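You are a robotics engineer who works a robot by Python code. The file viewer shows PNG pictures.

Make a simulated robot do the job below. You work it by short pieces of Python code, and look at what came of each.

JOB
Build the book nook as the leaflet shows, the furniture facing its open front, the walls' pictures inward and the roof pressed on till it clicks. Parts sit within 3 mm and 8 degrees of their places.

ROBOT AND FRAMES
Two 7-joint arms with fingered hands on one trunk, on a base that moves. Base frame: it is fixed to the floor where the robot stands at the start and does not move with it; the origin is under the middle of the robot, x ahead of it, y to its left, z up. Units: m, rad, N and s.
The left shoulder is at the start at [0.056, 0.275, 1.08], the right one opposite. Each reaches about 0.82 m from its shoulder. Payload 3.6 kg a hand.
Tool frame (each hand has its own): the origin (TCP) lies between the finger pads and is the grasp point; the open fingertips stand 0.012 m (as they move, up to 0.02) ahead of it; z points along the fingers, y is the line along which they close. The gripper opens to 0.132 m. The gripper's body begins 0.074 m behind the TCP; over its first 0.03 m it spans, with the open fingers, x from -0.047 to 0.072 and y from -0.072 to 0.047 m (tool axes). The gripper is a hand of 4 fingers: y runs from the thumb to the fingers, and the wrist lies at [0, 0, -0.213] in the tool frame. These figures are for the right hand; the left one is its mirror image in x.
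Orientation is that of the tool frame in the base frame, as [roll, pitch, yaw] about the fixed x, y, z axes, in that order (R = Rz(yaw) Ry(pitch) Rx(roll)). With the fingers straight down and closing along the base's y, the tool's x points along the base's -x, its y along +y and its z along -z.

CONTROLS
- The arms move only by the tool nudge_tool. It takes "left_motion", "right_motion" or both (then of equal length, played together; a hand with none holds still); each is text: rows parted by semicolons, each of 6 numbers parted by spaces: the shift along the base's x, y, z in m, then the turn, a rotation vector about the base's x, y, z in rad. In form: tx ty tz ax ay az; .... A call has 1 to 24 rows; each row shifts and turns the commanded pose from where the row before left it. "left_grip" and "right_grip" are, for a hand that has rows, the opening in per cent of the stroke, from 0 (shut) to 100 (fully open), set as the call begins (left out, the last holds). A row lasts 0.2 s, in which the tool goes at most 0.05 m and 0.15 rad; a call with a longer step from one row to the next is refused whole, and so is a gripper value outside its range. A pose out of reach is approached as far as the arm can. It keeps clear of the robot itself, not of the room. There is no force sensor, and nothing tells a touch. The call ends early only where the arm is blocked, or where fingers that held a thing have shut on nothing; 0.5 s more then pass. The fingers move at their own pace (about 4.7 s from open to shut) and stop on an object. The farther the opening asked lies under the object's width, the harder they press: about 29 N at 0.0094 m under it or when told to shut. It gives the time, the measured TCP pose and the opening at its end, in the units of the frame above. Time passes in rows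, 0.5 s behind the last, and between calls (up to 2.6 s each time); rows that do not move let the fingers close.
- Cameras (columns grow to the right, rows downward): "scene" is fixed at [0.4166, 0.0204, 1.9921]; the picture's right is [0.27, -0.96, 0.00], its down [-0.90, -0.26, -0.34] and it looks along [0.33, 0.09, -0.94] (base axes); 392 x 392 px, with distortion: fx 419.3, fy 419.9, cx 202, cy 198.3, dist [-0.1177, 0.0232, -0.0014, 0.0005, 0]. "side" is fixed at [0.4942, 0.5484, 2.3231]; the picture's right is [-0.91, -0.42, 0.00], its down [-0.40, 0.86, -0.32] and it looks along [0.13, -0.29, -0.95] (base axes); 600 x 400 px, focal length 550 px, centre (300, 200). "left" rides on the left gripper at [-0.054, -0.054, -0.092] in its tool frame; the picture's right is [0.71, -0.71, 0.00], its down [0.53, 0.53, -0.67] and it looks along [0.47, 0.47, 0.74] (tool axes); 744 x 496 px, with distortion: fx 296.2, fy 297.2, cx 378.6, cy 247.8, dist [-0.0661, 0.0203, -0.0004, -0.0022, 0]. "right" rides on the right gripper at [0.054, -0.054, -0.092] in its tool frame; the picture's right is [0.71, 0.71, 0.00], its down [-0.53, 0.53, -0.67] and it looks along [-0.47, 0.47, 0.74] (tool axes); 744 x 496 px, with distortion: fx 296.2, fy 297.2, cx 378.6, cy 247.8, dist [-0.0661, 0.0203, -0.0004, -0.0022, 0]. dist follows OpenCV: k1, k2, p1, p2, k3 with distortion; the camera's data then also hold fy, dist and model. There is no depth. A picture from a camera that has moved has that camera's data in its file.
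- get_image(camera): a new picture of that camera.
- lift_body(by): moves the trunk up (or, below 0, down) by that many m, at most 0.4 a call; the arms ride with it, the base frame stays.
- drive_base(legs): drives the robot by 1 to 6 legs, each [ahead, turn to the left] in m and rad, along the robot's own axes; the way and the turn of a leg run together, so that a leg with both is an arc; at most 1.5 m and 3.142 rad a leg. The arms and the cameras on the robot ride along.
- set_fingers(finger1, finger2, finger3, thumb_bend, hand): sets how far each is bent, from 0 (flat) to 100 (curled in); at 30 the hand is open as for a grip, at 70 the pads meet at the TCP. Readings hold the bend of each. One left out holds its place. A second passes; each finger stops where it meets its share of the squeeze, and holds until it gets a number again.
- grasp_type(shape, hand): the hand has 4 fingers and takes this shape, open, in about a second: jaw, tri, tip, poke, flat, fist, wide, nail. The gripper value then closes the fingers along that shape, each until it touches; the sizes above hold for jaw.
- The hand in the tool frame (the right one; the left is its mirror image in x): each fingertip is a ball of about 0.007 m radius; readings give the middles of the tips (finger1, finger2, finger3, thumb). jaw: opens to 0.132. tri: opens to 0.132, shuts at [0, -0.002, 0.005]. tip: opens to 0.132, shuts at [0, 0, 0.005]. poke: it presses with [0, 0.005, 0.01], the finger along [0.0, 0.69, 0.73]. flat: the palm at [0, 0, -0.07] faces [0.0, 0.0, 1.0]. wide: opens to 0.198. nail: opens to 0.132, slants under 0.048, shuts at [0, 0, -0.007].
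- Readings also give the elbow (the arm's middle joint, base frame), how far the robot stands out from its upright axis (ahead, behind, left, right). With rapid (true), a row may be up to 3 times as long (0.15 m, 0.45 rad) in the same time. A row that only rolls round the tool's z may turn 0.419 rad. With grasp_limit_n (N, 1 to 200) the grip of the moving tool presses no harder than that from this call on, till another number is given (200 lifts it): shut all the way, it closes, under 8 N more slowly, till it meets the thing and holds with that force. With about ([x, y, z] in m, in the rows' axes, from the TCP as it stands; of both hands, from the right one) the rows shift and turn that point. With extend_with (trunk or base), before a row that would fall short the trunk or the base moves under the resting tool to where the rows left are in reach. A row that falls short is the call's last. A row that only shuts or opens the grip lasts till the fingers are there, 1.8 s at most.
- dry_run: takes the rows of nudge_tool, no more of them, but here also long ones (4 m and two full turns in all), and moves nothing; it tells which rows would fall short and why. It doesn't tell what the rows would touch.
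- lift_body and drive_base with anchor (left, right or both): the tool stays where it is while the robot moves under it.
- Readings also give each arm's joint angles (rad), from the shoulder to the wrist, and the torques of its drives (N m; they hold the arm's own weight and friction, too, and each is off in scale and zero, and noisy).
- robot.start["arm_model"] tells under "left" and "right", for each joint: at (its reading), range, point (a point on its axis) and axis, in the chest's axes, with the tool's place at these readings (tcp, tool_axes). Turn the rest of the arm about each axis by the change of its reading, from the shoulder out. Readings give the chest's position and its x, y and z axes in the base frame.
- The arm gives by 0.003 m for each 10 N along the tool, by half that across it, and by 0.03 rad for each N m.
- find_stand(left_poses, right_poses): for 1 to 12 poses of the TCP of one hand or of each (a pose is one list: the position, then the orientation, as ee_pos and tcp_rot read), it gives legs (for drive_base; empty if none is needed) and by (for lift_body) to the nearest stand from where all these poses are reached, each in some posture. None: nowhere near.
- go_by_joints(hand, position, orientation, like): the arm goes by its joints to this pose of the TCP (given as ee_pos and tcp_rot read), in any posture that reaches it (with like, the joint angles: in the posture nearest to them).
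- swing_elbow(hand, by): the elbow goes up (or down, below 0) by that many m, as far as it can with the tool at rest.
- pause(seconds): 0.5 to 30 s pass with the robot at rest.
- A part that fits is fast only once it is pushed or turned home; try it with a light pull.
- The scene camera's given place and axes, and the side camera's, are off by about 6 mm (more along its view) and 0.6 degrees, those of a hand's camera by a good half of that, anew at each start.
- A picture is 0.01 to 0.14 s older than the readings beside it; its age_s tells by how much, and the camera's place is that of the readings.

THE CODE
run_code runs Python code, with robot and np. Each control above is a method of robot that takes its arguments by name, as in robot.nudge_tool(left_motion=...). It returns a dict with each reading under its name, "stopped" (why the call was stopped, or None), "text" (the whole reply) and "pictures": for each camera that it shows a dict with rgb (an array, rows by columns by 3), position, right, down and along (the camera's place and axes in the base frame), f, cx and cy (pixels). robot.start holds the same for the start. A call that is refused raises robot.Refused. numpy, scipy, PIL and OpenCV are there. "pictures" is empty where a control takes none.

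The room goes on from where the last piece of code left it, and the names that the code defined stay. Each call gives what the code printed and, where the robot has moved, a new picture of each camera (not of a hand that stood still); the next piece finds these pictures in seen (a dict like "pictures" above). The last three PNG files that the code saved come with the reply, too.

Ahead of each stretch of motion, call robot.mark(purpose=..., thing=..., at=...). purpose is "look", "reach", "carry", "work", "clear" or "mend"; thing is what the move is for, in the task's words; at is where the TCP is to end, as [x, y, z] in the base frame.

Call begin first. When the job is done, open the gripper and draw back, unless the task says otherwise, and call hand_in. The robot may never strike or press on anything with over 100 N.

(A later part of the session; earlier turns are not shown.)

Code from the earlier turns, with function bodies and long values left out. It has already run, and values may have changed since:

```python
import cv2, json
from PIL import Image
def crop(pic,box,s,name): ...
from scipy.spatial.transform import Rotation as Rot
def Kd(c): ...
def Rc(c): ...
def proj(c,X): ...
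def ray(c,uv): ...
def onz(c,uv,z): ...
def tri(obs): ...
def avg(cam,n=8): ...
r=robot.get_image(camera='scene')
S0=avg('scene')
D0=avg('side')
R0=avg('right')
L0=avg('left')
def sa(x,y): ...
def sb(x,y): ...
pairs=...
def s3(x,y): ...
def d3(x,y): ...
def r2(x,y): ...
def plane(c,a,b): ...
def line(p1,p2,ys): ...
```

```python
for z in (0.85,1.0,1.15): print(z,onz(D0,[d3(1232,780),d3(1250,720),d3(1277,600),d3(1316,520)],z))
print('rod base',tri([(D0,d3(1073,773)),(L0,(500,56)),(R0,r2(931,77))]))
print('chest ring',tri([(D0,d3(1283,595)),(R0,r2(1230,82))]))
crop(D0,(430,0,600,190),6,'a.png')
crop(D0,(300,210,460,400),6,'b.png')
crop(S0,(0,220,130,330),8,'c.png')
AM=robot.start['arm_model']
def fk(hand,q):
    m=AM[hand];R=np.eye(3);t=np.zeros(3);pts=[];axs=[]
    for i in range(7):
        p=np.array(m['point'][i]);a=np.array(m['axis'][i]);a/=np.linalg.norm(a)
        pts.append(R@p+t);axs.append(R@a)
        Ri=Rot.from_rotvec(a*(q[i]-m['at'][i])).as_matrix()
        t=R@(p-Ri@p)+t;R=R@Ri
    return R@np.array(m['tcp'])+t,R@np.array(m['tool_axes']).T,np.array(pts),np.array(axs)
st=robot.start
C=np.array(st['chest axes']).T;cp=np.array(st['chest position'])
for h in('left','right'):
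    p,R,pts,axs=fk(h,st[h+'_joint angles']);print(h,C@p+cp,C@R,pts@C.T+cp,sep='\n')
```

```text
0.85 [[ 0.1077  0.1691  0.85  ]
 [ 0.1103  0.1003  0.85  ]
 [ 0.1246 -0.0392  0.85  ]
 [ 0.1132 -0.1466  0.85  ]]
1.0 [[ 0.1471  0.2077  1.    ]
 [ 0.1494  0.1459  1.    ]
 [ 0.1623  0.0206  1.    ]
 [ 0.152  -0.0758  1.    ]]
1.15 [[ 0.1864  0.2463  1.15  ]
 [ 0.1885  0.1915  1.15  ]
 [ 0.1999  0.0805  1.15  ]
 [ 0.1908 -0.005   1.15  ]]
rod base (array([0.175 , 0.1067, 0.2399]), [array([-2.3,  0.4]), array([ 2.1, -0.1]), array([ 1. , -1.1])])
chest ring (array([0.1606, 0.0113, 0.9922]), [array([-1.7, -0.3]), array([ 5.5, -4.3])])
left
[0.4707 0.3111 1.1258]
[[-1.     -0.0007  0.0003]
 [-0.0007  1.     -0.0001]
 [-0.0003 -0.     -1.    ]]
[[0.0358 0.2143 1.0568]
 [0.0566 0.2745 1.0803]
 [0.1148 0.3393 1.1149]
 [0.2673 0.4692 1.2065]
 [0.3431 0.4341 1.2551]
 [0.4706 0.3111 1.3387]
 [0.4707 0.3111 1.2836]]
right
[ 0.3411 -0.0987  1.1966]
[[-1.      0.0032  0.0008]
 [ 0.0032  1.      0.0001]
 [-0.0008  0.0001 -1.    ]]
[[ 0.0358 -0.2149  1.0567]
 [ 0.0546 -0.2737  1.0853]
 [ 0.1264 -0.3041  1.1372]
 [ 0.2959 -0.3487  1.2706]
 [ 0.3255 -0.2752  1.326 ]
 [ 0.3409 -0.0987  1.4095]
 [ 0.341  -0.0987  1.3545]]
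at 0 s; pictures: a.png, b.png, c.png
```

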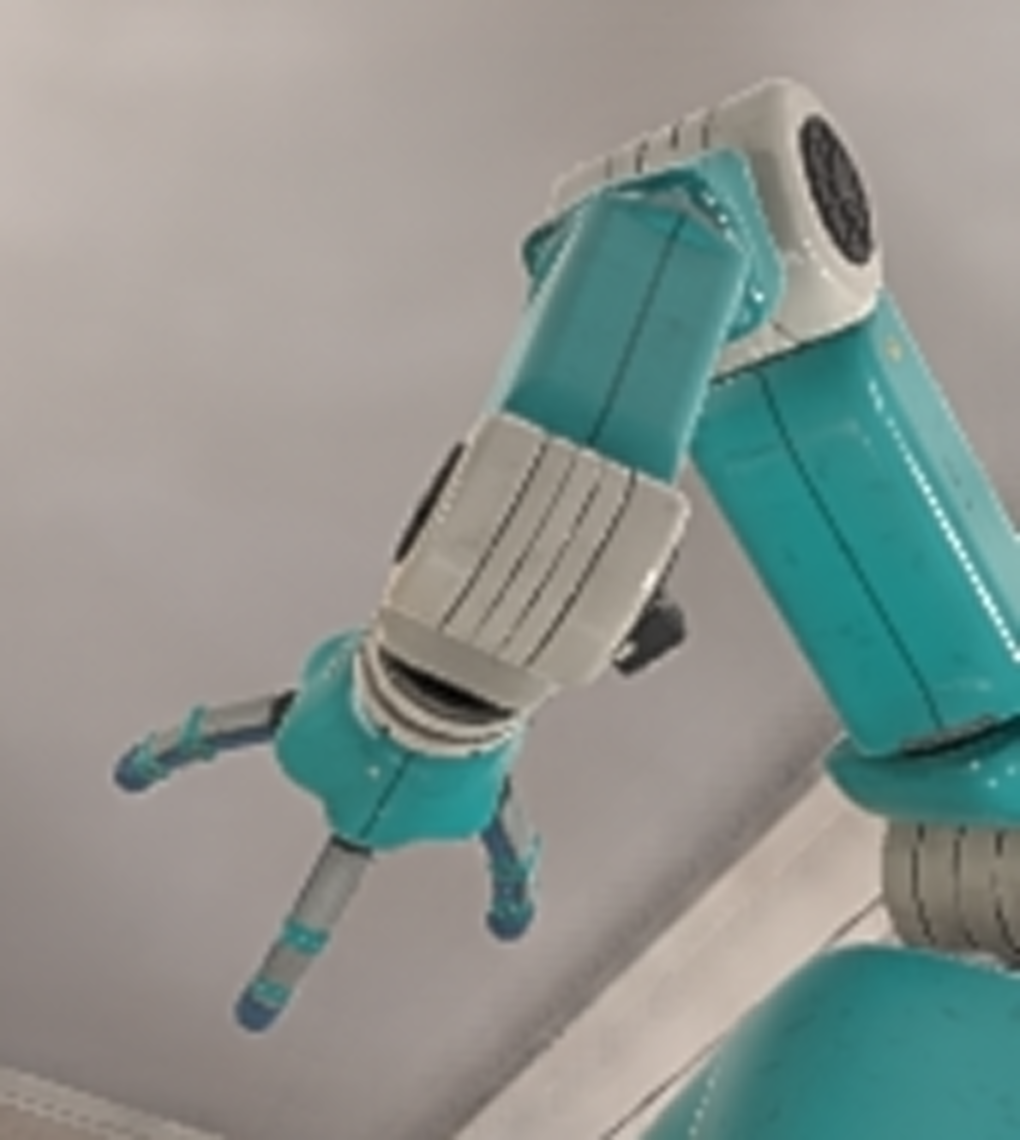

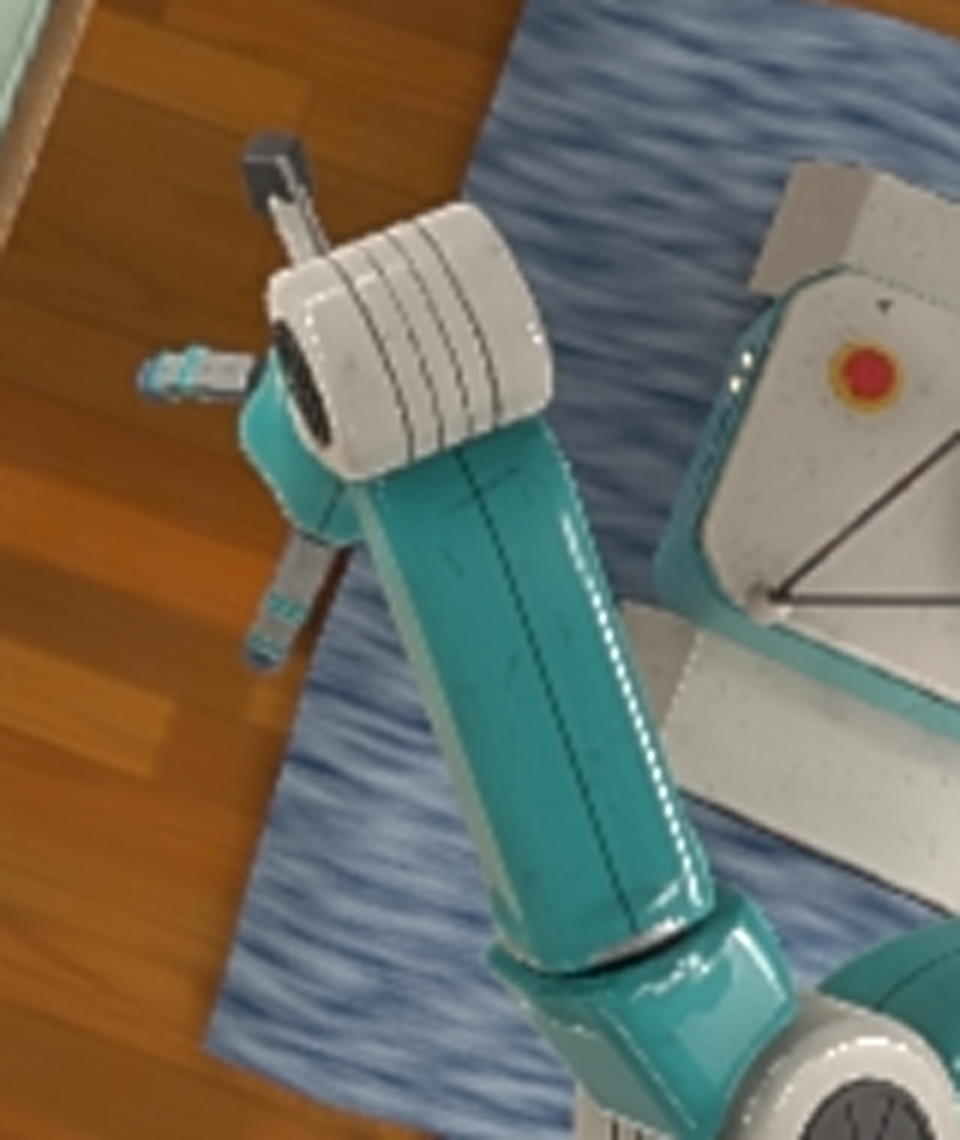

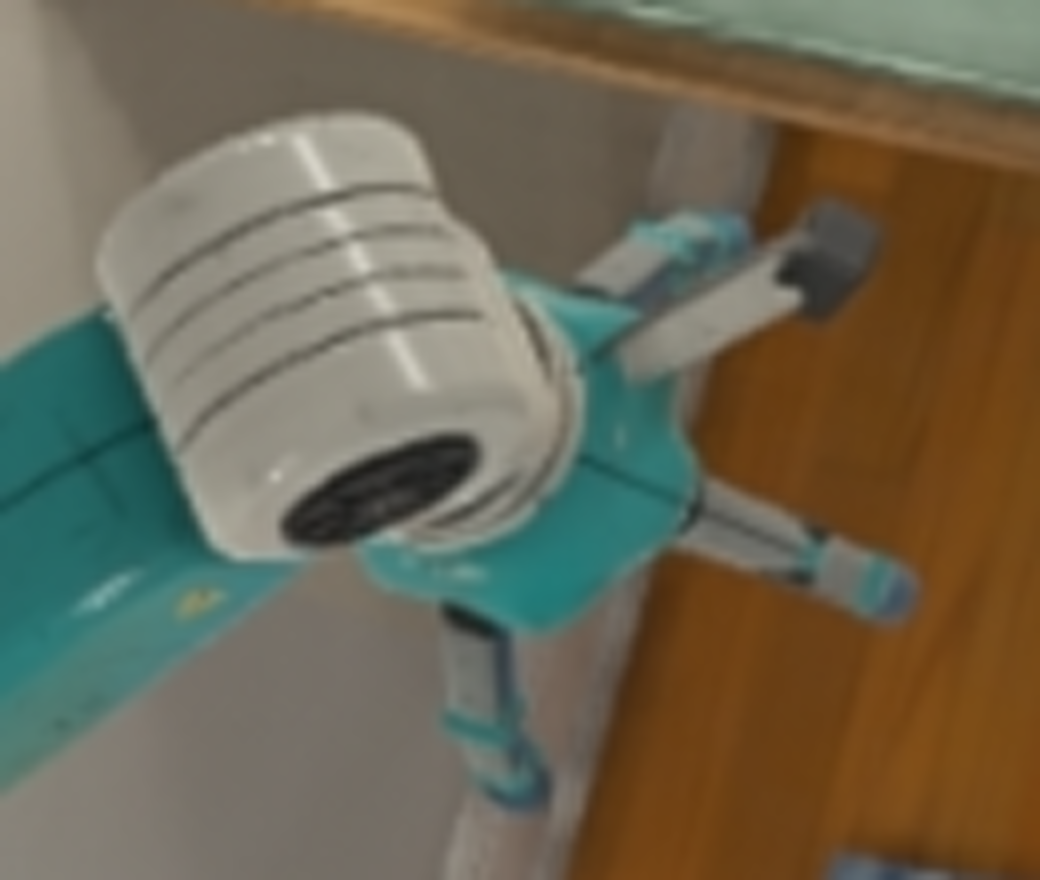

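```python
print(robot.dry_run(right_motion="0.1 0.05 -0.15 0 0 0"))
from scipy.optimize import least_squares
def Rdown(yaw): return Rot.from_euler('xyz',[np.pi,0,yaw]).as_matrix()
def chest(x,y,th,lift):
    Rz=Rot.from_rotvec([0,0,th]).as_matrix()
    return Rz@C, Rz@cp+np.array([x,y,lift])
def ik(hand,ch,p,R,q0,it=60,null=None):
    Cc,c0=ch; pt=Cc.T@(np.array(p)-c0); Rt=Cc.T@R; q=np.array(q0,float); rg=np.array(AM[hand]['range'])
    for i in range(it):
        pp,RR,pts,axs=fk(hand,q)
        e=np.r_[pt-pp,0.3*Rot.from_matrix(Rt@RR.T).as_rotvec()]
        if np.linalg.norm(e)<3e-4: return q,pts@Cc.T+c0
        J=np.vstack([np.cross(axs,pp-pts).T,0.3*axs.T])
        dq=J.T@np.linalg.solve(J@J.T+1e-4*np.eye(6),e)
        lim=((q<=rg[:,0])&(dq<0))|((q>=rg[:,1])&(dq>0))
        if lim.any():
            J[:,lim]=0; dq=J.T@np.linalg.solve(J@J.T+1e-4*np.eye(6),e)
        dq*=min(1,.5/np.abs(dq).max()); q=np.clip(q+dq,rg[:,0],rg[:,1])
    return None,None
def wallgap(e):
    return min(0.684+0.075*(e[0]-0.62)-e[1], e[1]-(-0.421+0.075*(e[0]-0.697)))-0.068
def family(hand,ch,p,R,q0):
    q,pts=ik(hand,ch,p,R,q0,150)
    if q is None: return []
    out=[(q,pts)]; rg=np.array(AM[hand]['range'])
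    for sg in(1,-1):
        qq=q.copy();prev=None
        for k in range(25):
            pp,RR,P_,axs=fk(hand,qq);J=np.vstack([np.cross(axs,pp-P_).T,axs.T]);n=np.linalg.svd(J)[2][-1]
            n=n*np.sign(n[2])*sg if prev is None else n*np.sign(n@prev)
            prev=n;qn=qq+.2*n
            if (qn<rg[:,0]).any() or (qn>rg[:,1]).any(): break
            qq,pts=ik(hand,ch,p,R,qn)
            if qq is None: break
            out=out+[(qq,pts)] if sg>0 else [(qq,pts)]+out
    return out
d=np.radians
T={'right':{'shelf':([.94,.18,.94],184),'shelfP':([.858,.273,1.0],94),'stairs':([.95,.08,.88],94),'stairsP':([.818,.227,.9],274),'chair':([.73,.03,.875],290),'pink':([1.013,.128,1.02],94),'pinkUp':([.88,.26,1.19],94),'green':([1.0,.28,1.02],94),'greenUp':([.806,.2,1.19],184)},
'left':{'lamp':([.668,.46,.925],150),'lampP':([.758,.226,.94],184),'green':([1.0,.28,1.02],94),'blue':([.986,.446,1.02],94),'blueUp':([.8,.306,1.19],184),'roof':([.808,.43,.895],184),'roofP':([.803,.254,1.06],184)}}
for stand in [(0.47,0.11,0.075,0.2),(0.46,0.11,0.2,0.2)]:
    ch=chest(*stand);print(stand)
    for h in T:
        for k,(p,yw) in T[h].items():
            f=family(h,ch,p,Rdown(d(yw)),st[h+'_joint angles'])
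            if not f: print(h,k,'NO');continue
            print(h,k,len(f),'q4 %.2f'%f[len(f)//2][0][3],'q7 %.2f'%f[len(f)//2][0][6],f[0][1][3].round(2),f[len(f)//2][1][3].round(2),f[-1][1][3].round(2),'gap',np.round([min(wallgap(x[1][3]) for x in f),max(wallgap(x[1][3]) for x in f)],3))
```

```text
{'stopped': None, 'text': 'every row is in reach\nright fingertips at the last pose, as now bent (base frame): [[0.368, -0.048, 1.04], [0.44, 0.024, 1.04], [0.512, -0.048, 1.04], [0.44, -0.121, 1.04]]', 'every row is in reach': '', 'right fingertips at the last pose, as now bent (base frame)': [[0.368, -0.048, 1.04], [0.44, 0.024, 1.04], [0.512, -0.048, 1.04], [0.44, -0.121, 1.04]], 'pictures': {}}
(0.47, 0.11, 0.075, 0.2)
right shelf 23 q4 1.16 q7 -0.31 [0.8  0.02 1.35] [ 0.84 -0.09  1.2 ] [ 0.73 -0.    1.07] gap [0.253 0.366]
right shelfP 18 q4 1.14 q7 1.48 [0.74 0.07 1.38] [ 0.82 -0.01  1.26] [0.76 0.02 1.12] gap [0.33  0.415]
right stairs 26 q4 1.36 q7 1.15 [ 0.83 -0.04  1.33] [ 0.83 -0.18  1.13] [ 0.69 -0.02  1.03] gap [0.163 0.336]
right stairsP 22 q4 1.38 q7 -1.51 [0.75 0.07 1.35] [ 0.83 -0.05  1.18] [ 0.67 -0.01  1.03] gap [0.283 0.42 ]
right chair 26 q4 2.20 q7 -1.08 [0.74 0.07 1.37] [ 0.86 -0.12  1.3 ] [ 0.69 -0.24  1.  ] gap [0.092 0.416]
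right pink 19 q4 1.04 q7 1.03 [ 0.82 -0.03  1.38] [ 0.86 -0.11  1.27] [ 0.81 -0.06  1.14] gap [0.226 0.316]
right pinkUp 12 q4 1.05 q7 1.34 [0.74 0.01 1.46] [ 0.81 -0.02  1.39] [ 0.82 -0.    1.3 ] gap [0.325 0.364]
right green NO
right greenUp 13 q4 1.61 q7 0.02 [ 0.7  -0.04  1.53] [ 0.81 -0.09  1.44] [ 0.84 -0.06  1.29] gap [0.255 0.316]
left lamp NO
left lampP 26 q4 2.19 q7 0.49 [0.73 0.24 1.44] [0.8  0.39 1.39] [0.71 0.49 1.05] gap [0.112 0.384]
left green 18 q4 1.34 q7 -2.16 [0.79 0.37 1.41] [0.8  0.48 1.29] [0.78 0.44 1.13] gap [0.139 0.263]
left blue 17 q4 1.47 q7 -2.42 [0.77 0.5  1.41] [0.74 0.59 1.3 ] [0.74 0.56 1.14] gap [0.027 0.129]
left blueUp 15 q4 2.19 q7 -0.24 [0.62 0.45 1.57] [0.69 0.57 1.46] [0.76 0.57 1.3 ] gap [0.039 0.163]
left roof 18 q4 2.12 q7 -0.41 [0.76 0.55 1.37] [0.66 0.66 1.21] [0.58 0.58 1.02] gap [-0.04   0.075]
left roofP 20 q4 2.19 q7 0.03 [0.69 0.33 1.53] [0.76 0.5  1.42] [0.77 0.52 1.16] gap [0.086 0.296]
(0.46, 0.11, 0.2, 0.2)
right shelf 20 q4 1.32 q7 -0.20 [0.82 0.02 1.36] [ 0.88 -0.09  1.22] [ 0.78 -0.05  1.06] gap [0.242 0.366]
right shelfP 17 q4 1.29 q7 1.58 [0.77 0.07 1.4 ] [ 0.85 -0.01  1.29] [0.8  0.01 1.12] gap [0.325 0.416]
right stairs 27 q4 1.50 q7 1.24 [ 0.86 -0.03  1.34] [ 0.85 -0.19  1.13] [ 0.69 -0.01  1.01] gap [0.153 0.347]
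right stairsP 21 q4 1.50 q7 -1.37 [0.76 0.09 1.36] [ 0.86 -0.03  1.23] [ 0.73 -0.03  1.02] gap [0.281 0.436]
right chair 21 q4 2.28 q7 -1.10 [0.79 0.05 1.37] [ 0.88 -0.15  1.26] [ 0.72 -0.25  1.01] gap [0.094 0.4  ]
right pink 17 q4 1.23 q7 1.12 [ 0.84 -0.03  1.4 ] [ 0.88 -0.12  1.29] [ 0.85 -0.1   1.14] gap [0.209 0.309]
right pinkUp 13 q4 1.21 q7 1.41 [0.75 0.02 1.49] [ 0.83 -0.02  1.41] [ 0.85 -0.    1.29] gap [0.316 0.366]
right green NO
right greenUp 14 q4 1.71 q7 0.11 [ 0.7  -0.03  1.55] [ 0.83 -0.09  1.44] [ 0.87 -0.06  1.28] gap [0.255 0.322]
left lamp 18 q4 2.46 q7 -0.96 [0.64 0.63 1.37] [0.53 0.7  1.23] [0.45 0.62 1.04] gap [-0.089 -0.014]
left lampP 31 q4 2.03 q7 0.07 [0.68 0.22 1.43] [0.73 0.32 1.43] [0.67 0.48 1.05] gap [0.11  0.401]
left green 20 q4 1.02 q7 -2.33 [0.76 0.36 1.37] [0.77 0.45 1.25] [0.74 0.37 1.14] gap [0.175 0.265]
left blue 18 q4 1.19 q7 -2.55 [0.74 0.47 1.39] [0.72 0.56 1.27] [0.72 0.51 1.14] gap [0.06  0.154]
left blueUp 16 q4 2.02 q7 -0.37 [0.59 0.4  1.57] [0.66 0.55 1.47] [0.72 0.56 1.29] gap [0.047 0.212]
left roof 18 q4 1.95 q7 -0.52 [0.73 0.53 1.37] [0.63 0.64 1.19] [0.56 0.55 1.01] gap [-0.027  0.09 ]
left roofP 21 q4 2.02 q7 -0.19 [0.65 0.3  1.52] [0.72 0.47 1.44] [0.73 0.51 1.16] gap [0.089 0.319]
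at 0 s; pictures: scene, side
```

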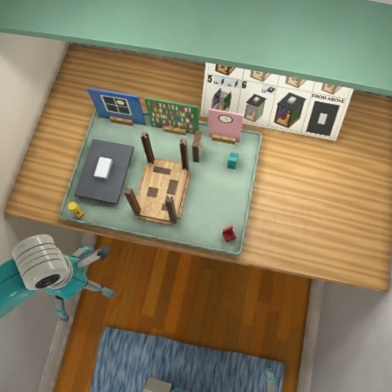

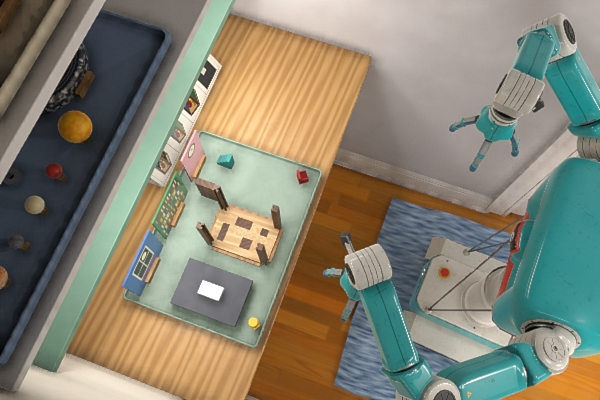

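```python
def zoom(pic,box,s,name,pts=None,segs=None,grid=10,gamma=1.0):
    im=pic['rgb'];x0,y0,x1,y1=box
    x0=max(x0,0);y0=max(y0,0);x1=min(x1,im.shape[1]);y1=min(y1,im.shape[0])
    src=pic.get('f32',im.astype(np.float32))[y0:y1,x0:x1]
    c=cv2.resize(src,None,fx=s,fy=s,interpolation=cv2.INTER_CUBIC)
    c=np.ascontiguousarray((255*(np.clip(c,0,255)/255)**gamma).astype(np.uint8))
    f=lambda u,v:(int(round((u-x0+.5)*s-.5)),int(round((v-y0+.5)*s-.5)))
    if grid:
        for u in range((x0//grid+1)*grid,x1,grid):
            a=f(u,y0)[0];cv2.line(c,(a,0),(a,8),(255,0,255),1);cv2.putText(c,str(u),(a-12,20),0,.38,(255,0,255),1,16)
            for v in range((y0//grid+1)*grid,y1,grid): cv2.circle(c,f(u,v),1,(255,0,255),-1)
        for v in range((y0//grid+1)*grid,y1,grid):
            a=f(x0,v)[1];cv2.line(c,(0,a),(8,a),(255,0,255),1);cv2.putText(c,str(v),(10,a+4),0,.38,(255,0,255),1,16)
    if segs is not None:
        for a,b in segs:
            X=np.linspace(a,b,8)
            if ((X-pic['position'])@Rc(pic)[2]<0.01).any(): continue
            p=proj(pic,X)
            if np.abs(p).max()>3000: continue
            cv2.polylines(c,[np.array([f(*q) for q in p],np.int32)],False,(0,255,0),1,16)
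    if pts is not None:
        for q in proj(pic,pts): cv2.circle(c,f(*q),3,(255,0,0),1,16)
    if name: Image.fromarray(c).save(name)
    return c
def mont(L,name,cols=3):
    h=max(a.shape[0] for a in L);w=max(a.shape[1] for a in L);rows=-(-len(L)//cols)
    M=np.zeros((rows*h,cols*w,3),np.uint8)
    for i,a in enumerate(L): M[i//cols*h:i//cols*h+a.shape[0],i%cols*w:i%cols*w+a.shape[1]]=a
    Image.fromarray(M).save(name)
mont([zoom(S0,b,12,None) for b in[(178,126,218,166),(212,140,252,180),(208,214,248,254),(56,190,96,230)]],'a.png',2)
mont([zoom(D0,b,12,None) for b in[(188,170,228,210),(206,141,246,181),(282,157,322,197),(234,304,274,344)]],'b.png',2)
zoom(L0,(0,0,200,120),6,'c.png')
```

```text
at 0 s; pictures: a.png, b.png, c.png
```

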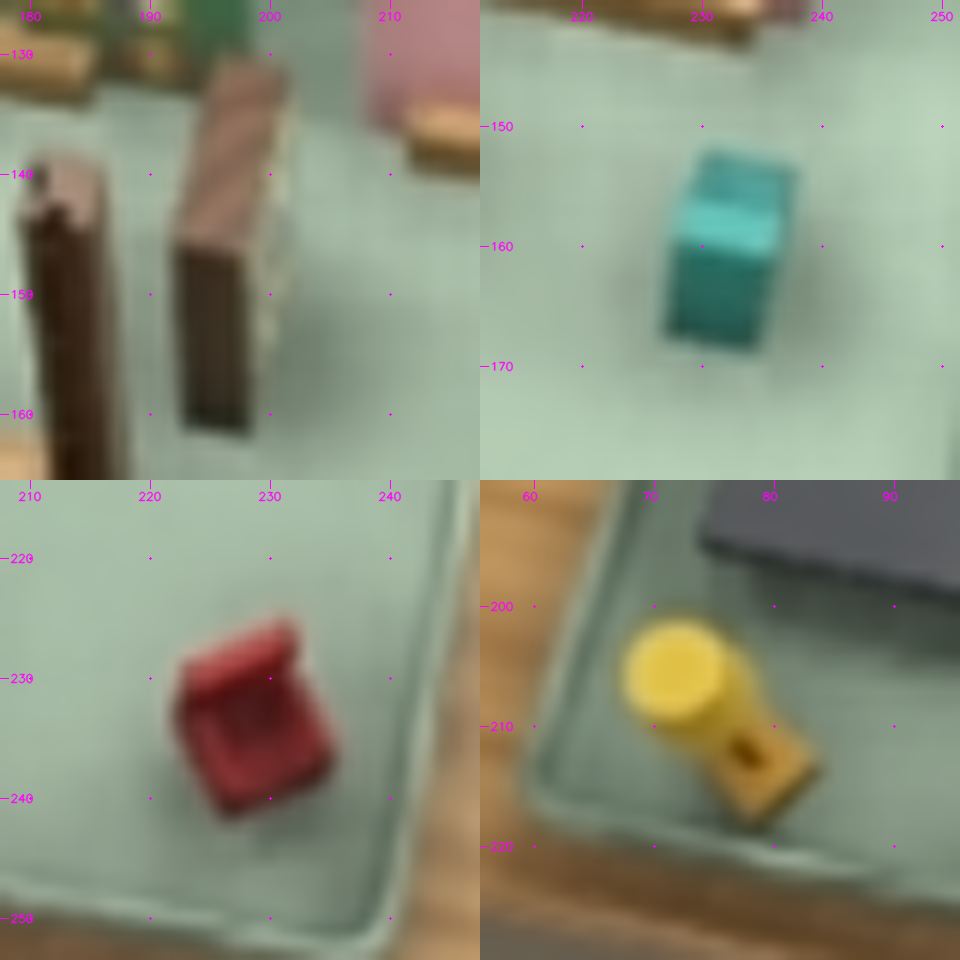

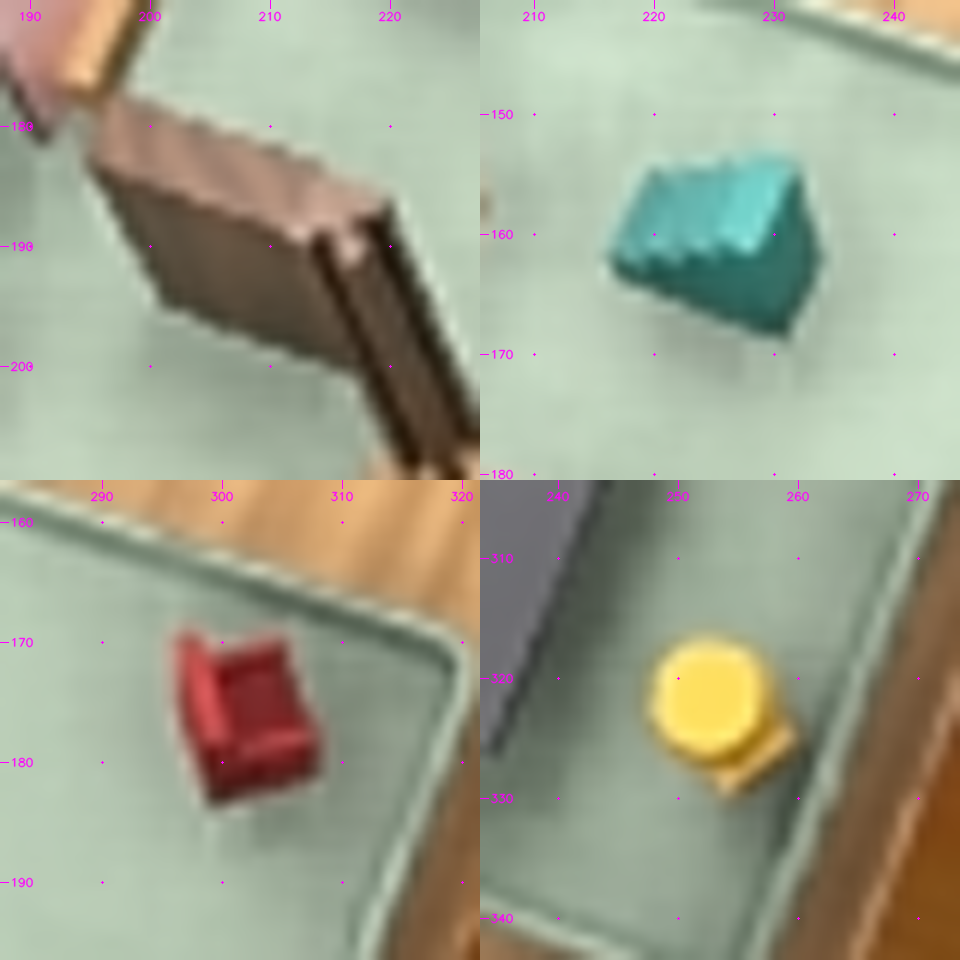

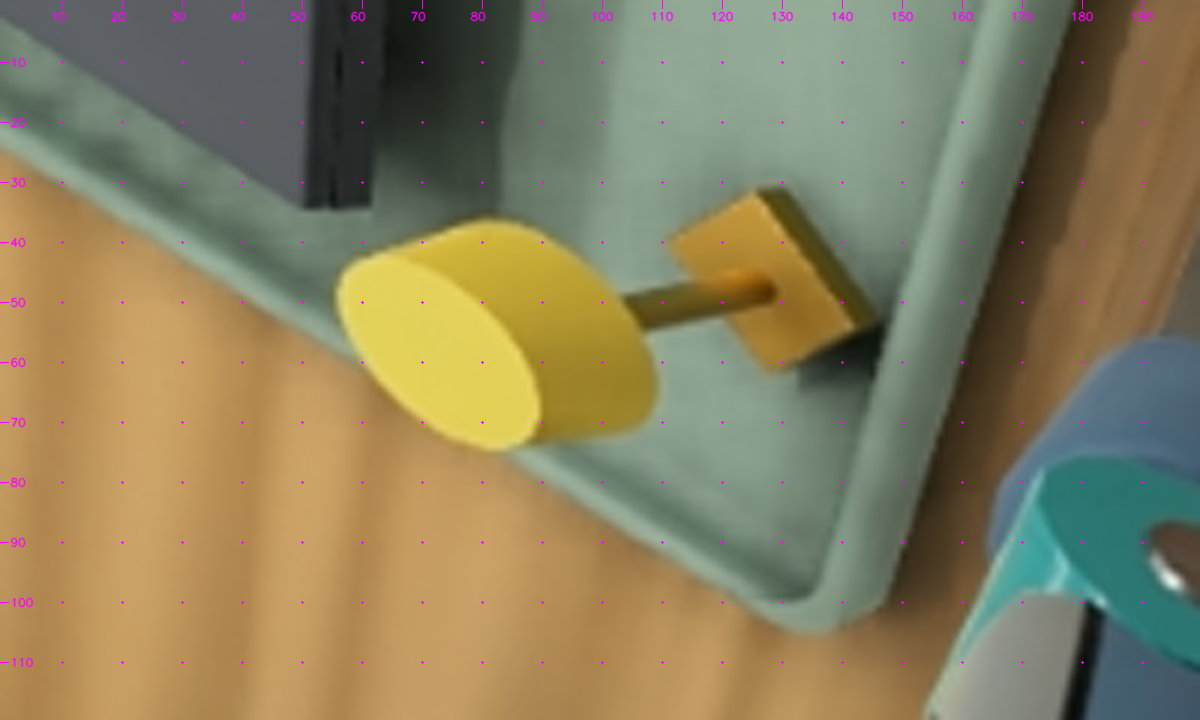

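```python
def height(c,top,bot,z0=.853):
    B=onz(c,bot,z0)[0];v=ray(c,top)[0];t=(B[:2]-c['position'][:2])@v[:2]/(v[:2]@v[:2]);return B,(c['position']+t*v)
print('case',height(S0,(197.9,146.6),(198.6,162)),height(D0,(194.4,182.8),(201,195)))
print('stairs',height(S0,(236.2,161),(235,169)),height(D0,(228.3,161.6),(231,168.8)))
print('lamp',tri([(S0,(71.5,205.3)),(D0,(252.3,321.4)),(L0,(72.8,58.4))]),height(L0,(72.8,58.4),(126.5,47),.857))
print('casetop',onz(S0,[(196.3,130.3),(201.8,131),(197.9,146.6),(191.8,145.8)],.945))
print('chairtop',onz(S0,[(222.5,229),(231.5,225)],.885),onz(D0,[(296,169.5),(298.5,179)],.885))
# right arm observer pose
stand=(0.455,0.02,0.09,0.15);ch=chest(*stand)
def obsR(az,pitch):
    z=np.array([np.cos(az)*np.cos(pitch),np.sin(az)*np.cos(pitch),np.sin(pitch)]);u=np.array([0,0,1.])-z*z[2];u/=np.linalg.norm(u)
    r=np.cross(z,u) # (x+y)/sqrt2 ; u=(x-y)/sqrt2
    return np.array([(r+u)/2**.5,(r-u)/2**.5,z]).T
for p,az,pt in [([.80,-.17,1.13],60,22),([.82,-.17,1.13],60,22),([.80,-.15,1.12],65,20)]:
    R=obsR(d(az),d(pt));print(np.linalg.det(R),p)
    f=family('right',ch,p,R,[0.1,0.2,0,2,1.5,-1,0])
    for q,pts in f[::3]: print(q.round(2),pts[3].round(3),pts[5].round(3),round(wallgap(pts[3]),3))
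```

```text
case (array([0.9261, 0.1757, 0.853 ]), array([0.9258, 0.1769, 0.9533])) (array([0.9615, 0.2029, 0.853 ]), array([0.9618, 0.2034, 0.9529]))
stairs (array([0.9338, 0.0654, 0.853 ]), array([0.9337, 0.066 , 0.9084])) (array([0.9206, 0.0963, 0.853 ]), array([0.9213, 0.097 , 0.9076]))
lamp (array([0.6686, 0.4602, 0.9406]), [array([-1.4,  0.8]), array([-1.5, -2. ]), array([4.3, 1.9])]) (array([0.6789, 0.472 , 0.857 ]), array([0.6791, 0.4718, 0.9263]))
casetop [[0.9782 0.1968 0.945 ]
 [0.9803 0.1812 0.945 ]
 [0.9298 0.1781 0.945 ]
 [0.9276 0.1952 0.945 ]]
chairtop [[0.7359 0.0527 0.885 ]
 [0.7536 0.0318 0.885 ]] [[0.7442 0.0316 0.885 ]
 [0.7258 0.0546 0.885 ]]
0.9999999999999999 [0.8, -0.17, 1.13]
[-0.32  0.81 -0.01  2.44  2.74 -0.43  0.53] [ 0.457 -0.488  1.001] [ 0.701 -0.341  1.05 ] -0.117
[-0.31  0.61  0.08  2.44  2.35 -0.56  0.9 ] [ 0.445 -0.444  0.963] [ 0.701 -0.341  1.05 ] -0.072
[-0.27  0.32  0.21  2.45  2.04 -0.81  1.19] [ 0.443 -0.367  0.922] [ 0.701 -0.341  1.05 ] 0.005
[-0.17 -0.03  0.4   2.45  1.85 -1.17  1.36] [ 0.467 -0.266  0.897] [ 0.701 -0.341  1.05 ] 0.104
[ 0.02 -0.33  0.66  2.46  1.74 -1.54  1.45] [ 0.516 -0.173  0.905] [ 0.701 -0.341  1.05 ] 0.194
0.9999999999999999 [0.82, -0.17, 1.13]
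[-0.25  0.81 -0.03  2.39  2.74 -0.43  0.55] [ 0.478 -0.488  0.997] [ 0.721 -0.341  1.05 ] -0.119
[-0.24  0.62  0.07  2.39  2.34 -0.55  0.93] [ 0.467 -0.445  0.959] [ 0.721 -0.341  1.05 ] -0.075
[-0.2   0.33  0.21  2.39  2.02 -0.8   1.21] [ 0.465 -0.37   0.918] [ 0.721 -0.341  1.05 ] 0.001
[-0.1  -0.01  0.4   2.4   1.82 -1.16  1.37] [ 0.488 -0.27   0.895] [ 0.721 -0.341  1.05 ] 0.099
[ 0.08 -0.32  0.66  2.41  1.7  -1.53  1.44] [ 0.533 -0.176  0.905] [ 0.721 -0.341  1.05 ] 0.19
0.9999999999999997 [0.8, -0.15, 1.12]
[-0.24  0.9  -0.11  2.41  2.83 -0.43  0.45] [ 0.486 -0.504  1.014] [ 0.715 -0.331  1.047] -0.135
[-0.25  0.71 -0.01  2.41  2.43 -0.53  0.83] [ 0.469 -0.466  0.976] [ 0.715 -0.331  1.047] -0.096
[-0.24  0.44  0.11  2.41  2.1  -0.76  1.15] [ 0.458 -0.399  0.932] [ 0.715 -0.331  1.047] -0.028
[-0.17  0.09  0.29  2.42  1.88 -1.1   1.33] [ 0.468 -0.301  0.9  ] [ 0.715 -0.331  1.047] 0.069
[-0.03 -0.24  0.52  2.43  1.74 -1.48  1.43] [ 0.505 -0.199  0.899] [ 0.715 -0.331  1.047] 0.168
at 0 s; pictures: none, as the robot has not moved
```

```python
R=obsR(d(57),d(22));p=[.83,-.13,1.14]
f=family('right',ch,p,R,[0.1,0.2,0,2,1.5,-1,0])
qpark=min(f,key=lambda x:abs(x[1][3][1]+0.29))[0];print(qpark)
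q0=np.array(st['right_joint angles'])
for s in np.linspace(0,1,9):
    pp,RR,pts,_=fk('right',q0+(qpark-q0)*s);pts=pts@C.T+cp
    print(round(s,2),'tcp',(C@pp+cp).round(3),'el',pts[3].round(3),round(wallgap(pts[3]),3),'wr',pts[5].round(3))
ppark=C@pp+cp;epark=Rot.from_matrix(C@RR).as_euler('xyz');print(ppark,epark)
```

```text
[-0.1151  0.0139  0.1989  2.4555  1.6458 -0.9621  1.3959]
0.0 tcp [ 0.341 -0.099  1.197] el [ 0.296 -0.349  1.271] 0.034 wr [ 0.341 -0.099  1.409]
0.12 tcp [ 0.343 -0.061  1.121] el [ 0.341 -0.344  1.193] 0.036 wr [ 0.375 -0.091  1.33 ]
0.25 tcp [ 0.327 -0.029  1.066] el [ 0.362 -0.343  1.103] 0.035 wr [ 0.394 -0.099  1.256]
0.38 tcp [ 0.306 -0.005  1.037] el [ 0.357 -0.344  1.009] 0.035 wr [ 0.401 -0.121  1.189]
0.5 tcp [0.295 0.005 1.031] el [ 0.323 -0.344  0.919] 0.037 wr [ 0.398 -0.156  1.126]
0.62 tcp [ 0.302 -0.006  1.036] el [ 0.265 -0.341  0.841] 0.044 wr [ 0.384 -0.2    1.064]
0.75 tcp [ 0.324 -0.04   1.037] el [ 0.187 -0.333  0.784] 0.059 wr [ 0.355 -0.249  1.004]
0.88 tcp [ 0.35  -0.101  1.022] el [ 0.098 -0.317  0.751] 0.081 wr [ 0.306 -0.297  0.951]
1.0 tcp [ 0.36  -0.183  0.99 ] el [ 0.005 -0.293  0.745] 0.111 wr [ 0.238 -0.338  0.91 ]
[ 0.36   -0.1831  0.99  ] [-1.0517 -0.715  -1.0244]
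at 0 s; pictures: none, as the robot has not moved
```

```python
qpark=min(f,key=lambda x:abs(x[1][3][1]+0.25))[0];print(qpark)
LOG=[]
def show(r,hands=('left',)):
    global last
    last=r;LOG.append({k:v for k,v in r.items() if k!='pictures'})
    print('stopped:',r['stopped'],'t',r['time'])
    for h in hands:
        for k in('ee_pos','tcp_rot','width','bend','fingertips','joint angles','elbow'): print(' ',h,k,r[h+'_'+k])
    print('  base',r['robot x, y, heading'],'out',r['stands out'],'chest',r['chest position'],r['chest axes'][0])
robot.mark(purpose='look',thing='leaflet',at=list(map(float,ppark)))
r=robot.go_by_joints(hand='right',position=list(map(float,ppark)),orientation=list(map(float,epark)),like=list(map(float,qpark)))
show(r,('left','right'))
```

```text
[-0.0861 -0.1084  0.267   2.4574  1.6069 -1.0956  1.4048]
Traceback (most recent call last):
  File "code10", line 12, in <module>
    r=robot.go_by_joints(hand='right',position=list(map(float,ppark)),orientation=list(map(float,epark)),like=list(map(float,qpark)))
Refused: it found no way there; nothing moved
at 0 s; pictures: scene, side
```

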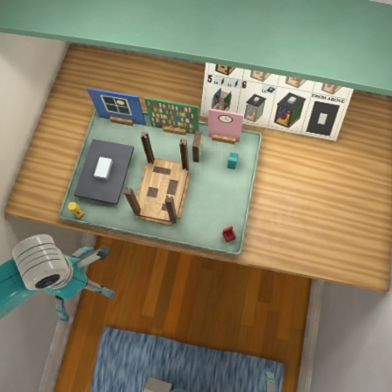

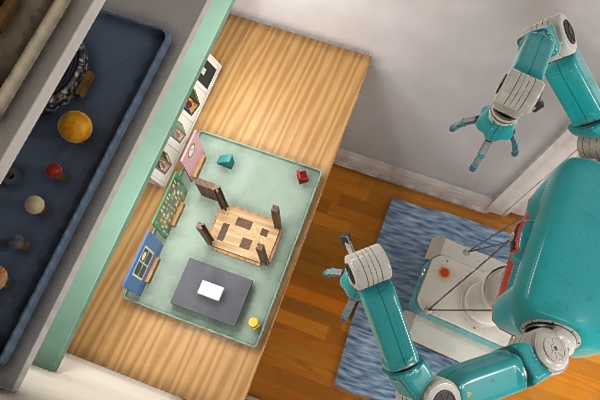

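```python
def pose(hand,r=None):
    r=r or last
    return np.array(r[hand+'_ee_pos']),Rot.from_euler('xyz',r[hand+'_tcp_rot']).as_matrix()
last=st
def rowtxt(rows): return '; '.join(' '.join('%.5f'%v for v in r) for r in rows)
p0,Rr0=pose('right')
rows=[];pp0,RR0=p0,Rr0
for s in np.linspace(0,1,17)[1:]:
    pp,RR,pts,_=fk('right',q0+(qpark-q0)*s);pp=C@pp+cp;RR=C@RR
    rows.append(np.r_[pp-pp0,Rot.from_matrix(RR@RR0.T).as_rotvec()]);pp0,RR0=pp,RR
print(robot.dry_run(right_motion=rowtxt(rows))['text'])
for q in ([0.1,0.1,0.3,2.25,1.65,-.9,1.35],[0.2,0.1,0.3,2.1,1.65,-.9,1.35],[-0.1,0.12,0.3,2.3,1.4,-.9,1.45]):
    pp,RR,pts,_=fk('right',q);Cc,c0=ch
    print((Cc@pp+c0).round(3),(pts@Cc.T+c0)[[3,5]].round(3),'z',(Cc@RR)[:,2].round(2),'camside',(Cc@RR@[.707,-.707,0]).round(2))
    print(robot.find_stand(right_poses=[list(map(float,np.r_[C@pp+cp,Rot.from_matrix(C@RR).as_euler('xyz')]))])['text'])
print(robot.find_stand(right_poses=[list(map(float,np.r_[ppark,epark]))])['text'])
```

```text
every row is in reach
right fingertips at the last pose, as now bent (base frame): [[0.39, -0.227, 1.04], [0.413, -0.197, 0.946], [0.333, -0.134, 0.945], [0.309, -0.163, 1.041]]
[ 0.91  -0.167  1.151] [[ 0.557 -0.293  0.898]
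 [ 0.79  -0.322  1.068]] z [0.56 0.73 0.39] camside [-0.29 -0.27  0.92]
legs: []
by: 0.0
[ 0.953 -0.164  1.141] [[ 0.589 -0.288  0.903]
 [ 0.831 -0.318  1.059]] z [0.57 0.72 0.39] camside [-0.23 -0.31  0.92]
legs: []
by: 0.0
[ 0.905 -0.2    1.059] [[ 0.493 -0.307  0.898]
 [ 0.745 -0.34   1.035]] z [0.75 0.65 0.11] camside [-0.09 -0.06  0.99]
legs: []
by: 0.0
legs: []
by: 0.0
at 0 s; pictures: scene, side
```

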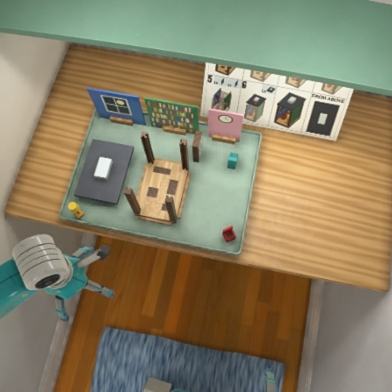

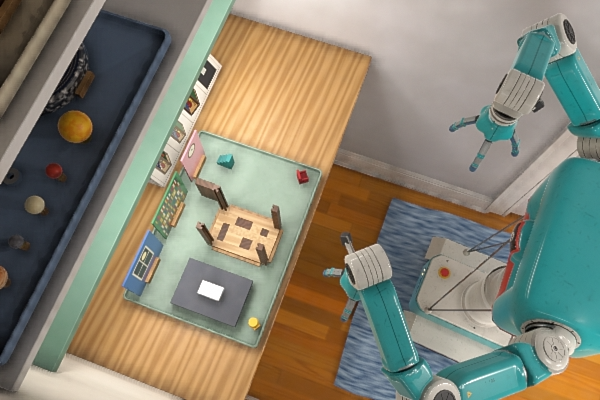

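```python
R=obsR(d(60),d(18));p=[.855,-.125,1.115]
f=family('right',ch,p,R,[0.1,0.2,0,2,1.5,-1,0])
qpark=min(f,key=lambda x:abs(x[0][1]-0.07))[0];print(qpark)
g=[]
for s in np.linspace(0,1,9):
    pp,RR,pts,_=fk('right',q0+(qpark-q0)*s);pts=pts@C.T+cp;g.append(round(wallgap(pts[3]),3))
print(g)
ppark=C@pp+cp;epark=Rot.from_matrix(C@RR).as_euler('xyz')
F=lambda v:[float(x) for x in v]
robot.mark(purpose='look',thing='leaflet',at=F(ppark))
if min(g)>0.025:
    r=robot.go_by_joints(hand='right',position=F(ppark),orientation=F(epark),like=F(qpark))
    show(r,('left','right'))
```

```text
[-0.0424  0.0486  0.2097  2.3391  1.6451 -1.025   1.3828]
[np.float64(0.034), np.float64(0.035), np.float64(0.034), np.float64(0.033), np.float64(0.035), np.float64(0.04), np.float64(0.052), np.float64(0.072), np.float64(0.099)]
Traceback (most recent call last):
  File "code12", line 13, in <module>
    r=robot.go_by_joints(hand='right',position=F(ppark),orientation=F(epark),like=F(qpark))
Refused: it found no way there; nothing moved
at 0 s; pictures: scene, side
```

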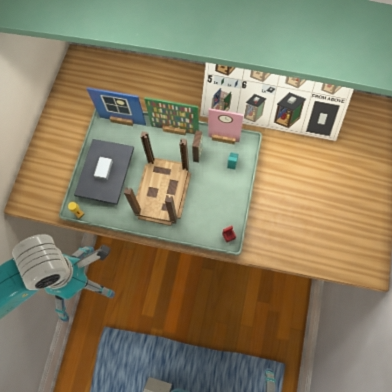

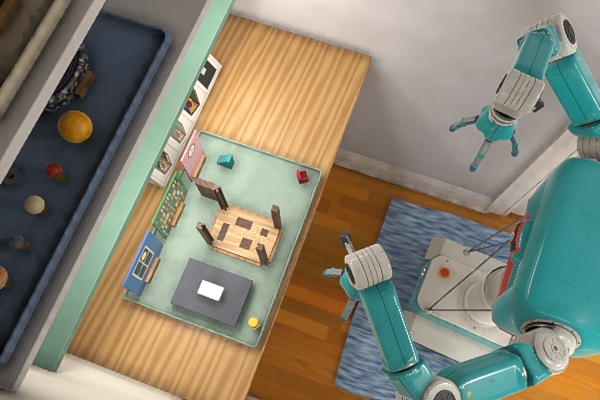

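```python
CMD={h:(pose(h)[0],Rdown(np.pi)) for h in('left','right')}
def smooth(n):
    if n<=2: return np.linspace(0,1,n+1)[1:]
    v=np.minimum(np.minimum(np.arange(1,n+1),np.arange(n,0,-1))/2.5,1);return np.cumsum(v)/v.sum()
def plan(hand,way,R=None,v=0.03,w=0.12,rnd=0.03,rs=(0,1),start=None):
    p0,R0_=start or CMD[hand];pts=[p0]+[np.array(x,float) for x in way]
    poly=[pts[0]]
    for i in range(1,len(pts)-1):
        a,b,c=pts[i-1:i+2];la,lc=np.linalg.norm(a-b),np.linalg.norm(c-b);r_=min(rnd,la/2,lc/2)
        A=b+(a-b)/la*r_;B=b+(c-b)/lc*r_
        poly+=[(1-t)**2*A+2*t*(1-t)*b+t*t*B for t in np.linspace(0,1,8)]
    poly=np.array(poly+[pts[-1]]);s=np.r_[0,np.cumsum(np.linalg.norm(np.diff(poly,axis=0),axis=1)+1e-12)]
    rv=np.zeros(3) if R is None else (np.array(R,float) if np.shape(R)==(3,) else Rot.from_matrix(R@R0_.T).as_rotvec())
    n=1
    while True:
        u=smooth(n);du=np.diff(np.r_[0,u]).max()
        if du*s[-1]<=v+1e-9 and du*np.linalg.norm(rv)/(rs[1]-rs[0])<=w: break
        n+=1
    return [(np.array([np.interp(t*s[-1],s,poly[:,k]) for k in range(3)]),Rot.from_rotvec(rv*np.clip((t-rs[0])/(rs[1]-rs[0]),0,1)).as_matrix()@R0_) for t in u]
def torows(hand,path):
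    pp,RR=CMD[hand];rows=[]
    for p,R in path: rows.append(np.r_[p-pp,Rot.from_matrix(R@RR.T).as_rotvec()]);pp,RR=p,R
    return rows
def run(hand,path,grip=None,quiet=False,**kw):
    for i in range(0,len(path),24):
        seg=path[i:i+24];a={hand+'_motion':rowtxt(torows(hand,seg))}
        if grip is not None and i==0: a[hand+'_grip']=float(grip)
        r=robot.nudge_tool(**a,**kw);CMD[hand]=seg[-1]
        if r['stopped']: print(r['text']);break
    show(r,(hand,));p,R=pose(hand)
    print('  err mm',((p-CMD[hand][0])*1e3).round(1),'deg',np.degrees(Rot.from_matrix(R@CMD[hand][1].T).as_rotvec()).round(2))
    return r
robot.mark(purpose='reach',thing='bookcase',at=[0.79,0.14,1.15])
r=robot.lift_body(by=0.15,anchor='left');show(r,('left','right'))
```

```text
stopped: None t 2.9
  left ee_pos [0.4701, 0.3112, 1.1228]
  left tcp_rot [-3.141, -0.001, -3.141]
  left width 0.1318
  left bend [30.0, 30.0, 30.0, 30.0]
  left fingertips [[-0.073, 0.0007, 0.0056], [0.0005, 0.0729, 0.0057], [0.0721, 0.0004, 0.0056], [-0.0008, -0.0731, 0.0053]]
  left joint angles [1.555, 1.23, -1.223, 1.688, -1.332, 1.682, -0.761]
  left elbow [0.2526, 0.4987, 1.2989]
  right ee_pos [0.3408, -0.0973, 1.3442]
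  right tcp_rot [-3.14, -0.002, 3.141]
  right width 0.1318
  right bend [30.0, 30.0, 30.0, 30.0]
  right fingertips [[0.0717, -0.0001, 0.0055], [-0.0001, 0.0722, 0.0047], [-0.0729, -0.0005, 0.0057], [0.0002, -0.0729, 0.0047]]
  right joint angles [2.096, 0.787, -1.014, 1.527, 2.203, -2.014, -0.131]
  right elbow [0.2834, -0.3473, 1.4193]
  base [-0.0031, -0.0045, 0.002] out [0.552, 0.25, 0.567, 0.416] chest [0.0032, -0.0007, 1.2066] [0.9999, 0.0, -0.0141]
at 3 s; pictures: scene, right, side
```

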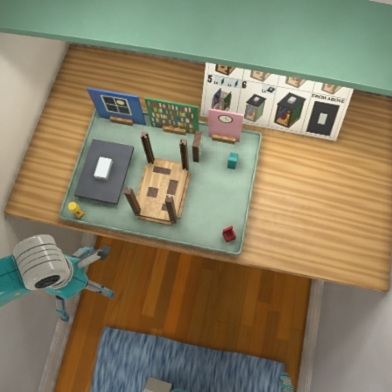

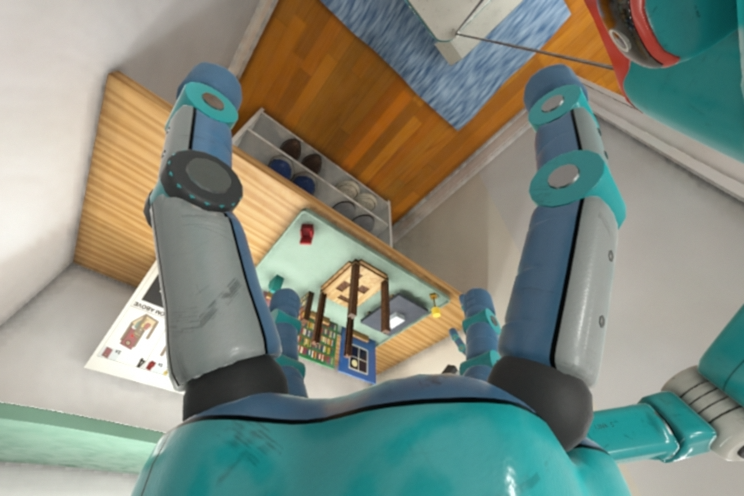

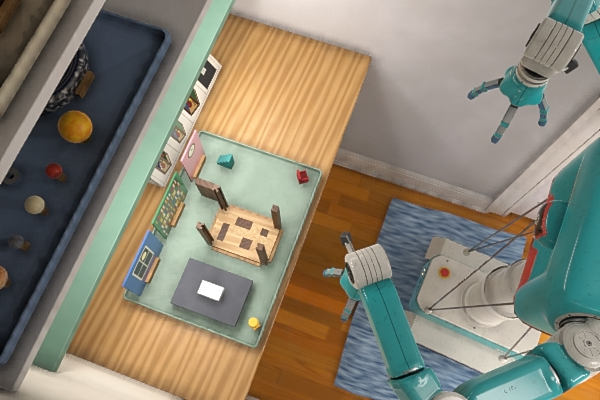

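```python
R1=avg('right',6);R1['tool']=pose('right');R0['tool']=pose('right',st);L0['tool']=pose('left',st)
C=np.array(last['chest axes']).T;cp=np.array(last['chest position'])
def chnow(): return np.array(last['chest axes']).T,np.array(last['chest position'])
robot.mark(purpose='reach',thing='bookcase',at=[0.79,0.14,1.15])
r=robot.drive_base(legs=[[0.0,0.08]]);show(r,('left','right'))
Cc,c0=chnow();pp,RR,pts,_=fk('right',qpark);ppark=Cc@pp+c0;epark=Rot.from_matrix(Cc@RR).as_euler('xyz')
robot.mark(purpose='look',thing='leaflet',at=F(ppark))
try:
    r=robot.go_by_joints(hand='right',position=F(ppark),orientation=F(epark),like=F(qpark));show(r,('left','right'))
except robot.Refused as e: print('refused',e)
```

```text
stopped: None t 4.3
  left ee_pos [0.445, 0.3425, 1.1235]
  left tcp_rot [-3.141, -0.002, -3.059]
  left width 0.1318
  left bend [30.0, 30.0, 30.0, 30.0]
  left fingertips [[-0.073, 0.0007, 0.0056], [0.0005, 0.0729, 0.0057], [0.0721, 0.0004, 0.0056], [-0.0008, -0.0731, 0.0053]]
  left joint angles [1.555, 1.23, -1.223, 1.688, -1.332, 1.684, -0.761]
  left elbow [0.2147, 0.5154, 1.2969]
  right ee_pos [0.3485, -0.0739, 1.3437]
  right tcp_rot [-3.141, -0.002, -3.06]
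  right width 0.1318
  right bend [30.0, 30.0, 30.0, 30.0]
  right fingertips [[0.0717, -0.0001, 0.0055], [-0.0001, 0.0722, 0.0047], [-0.0729, -0.0005, 0.0057], [0.0002, -0.0729, 0.0047]]
  right joint angles [2.096, 0.785, -1.014, 1.525, 2.203, -2.012, -0.131]
  right elbow [0.3076, -0.3246, 1.4193]
  base [-0.0022, -0.0053, 0.082] out [0.552, 0.26, 0.567, 0.416] chest [0.0044, -0.0046, 1.2061] [0.9966, 0.0813, -0.0144]
refused it found no way there; nothing moved
at 4 s; pictures: scene, right, left, side
```

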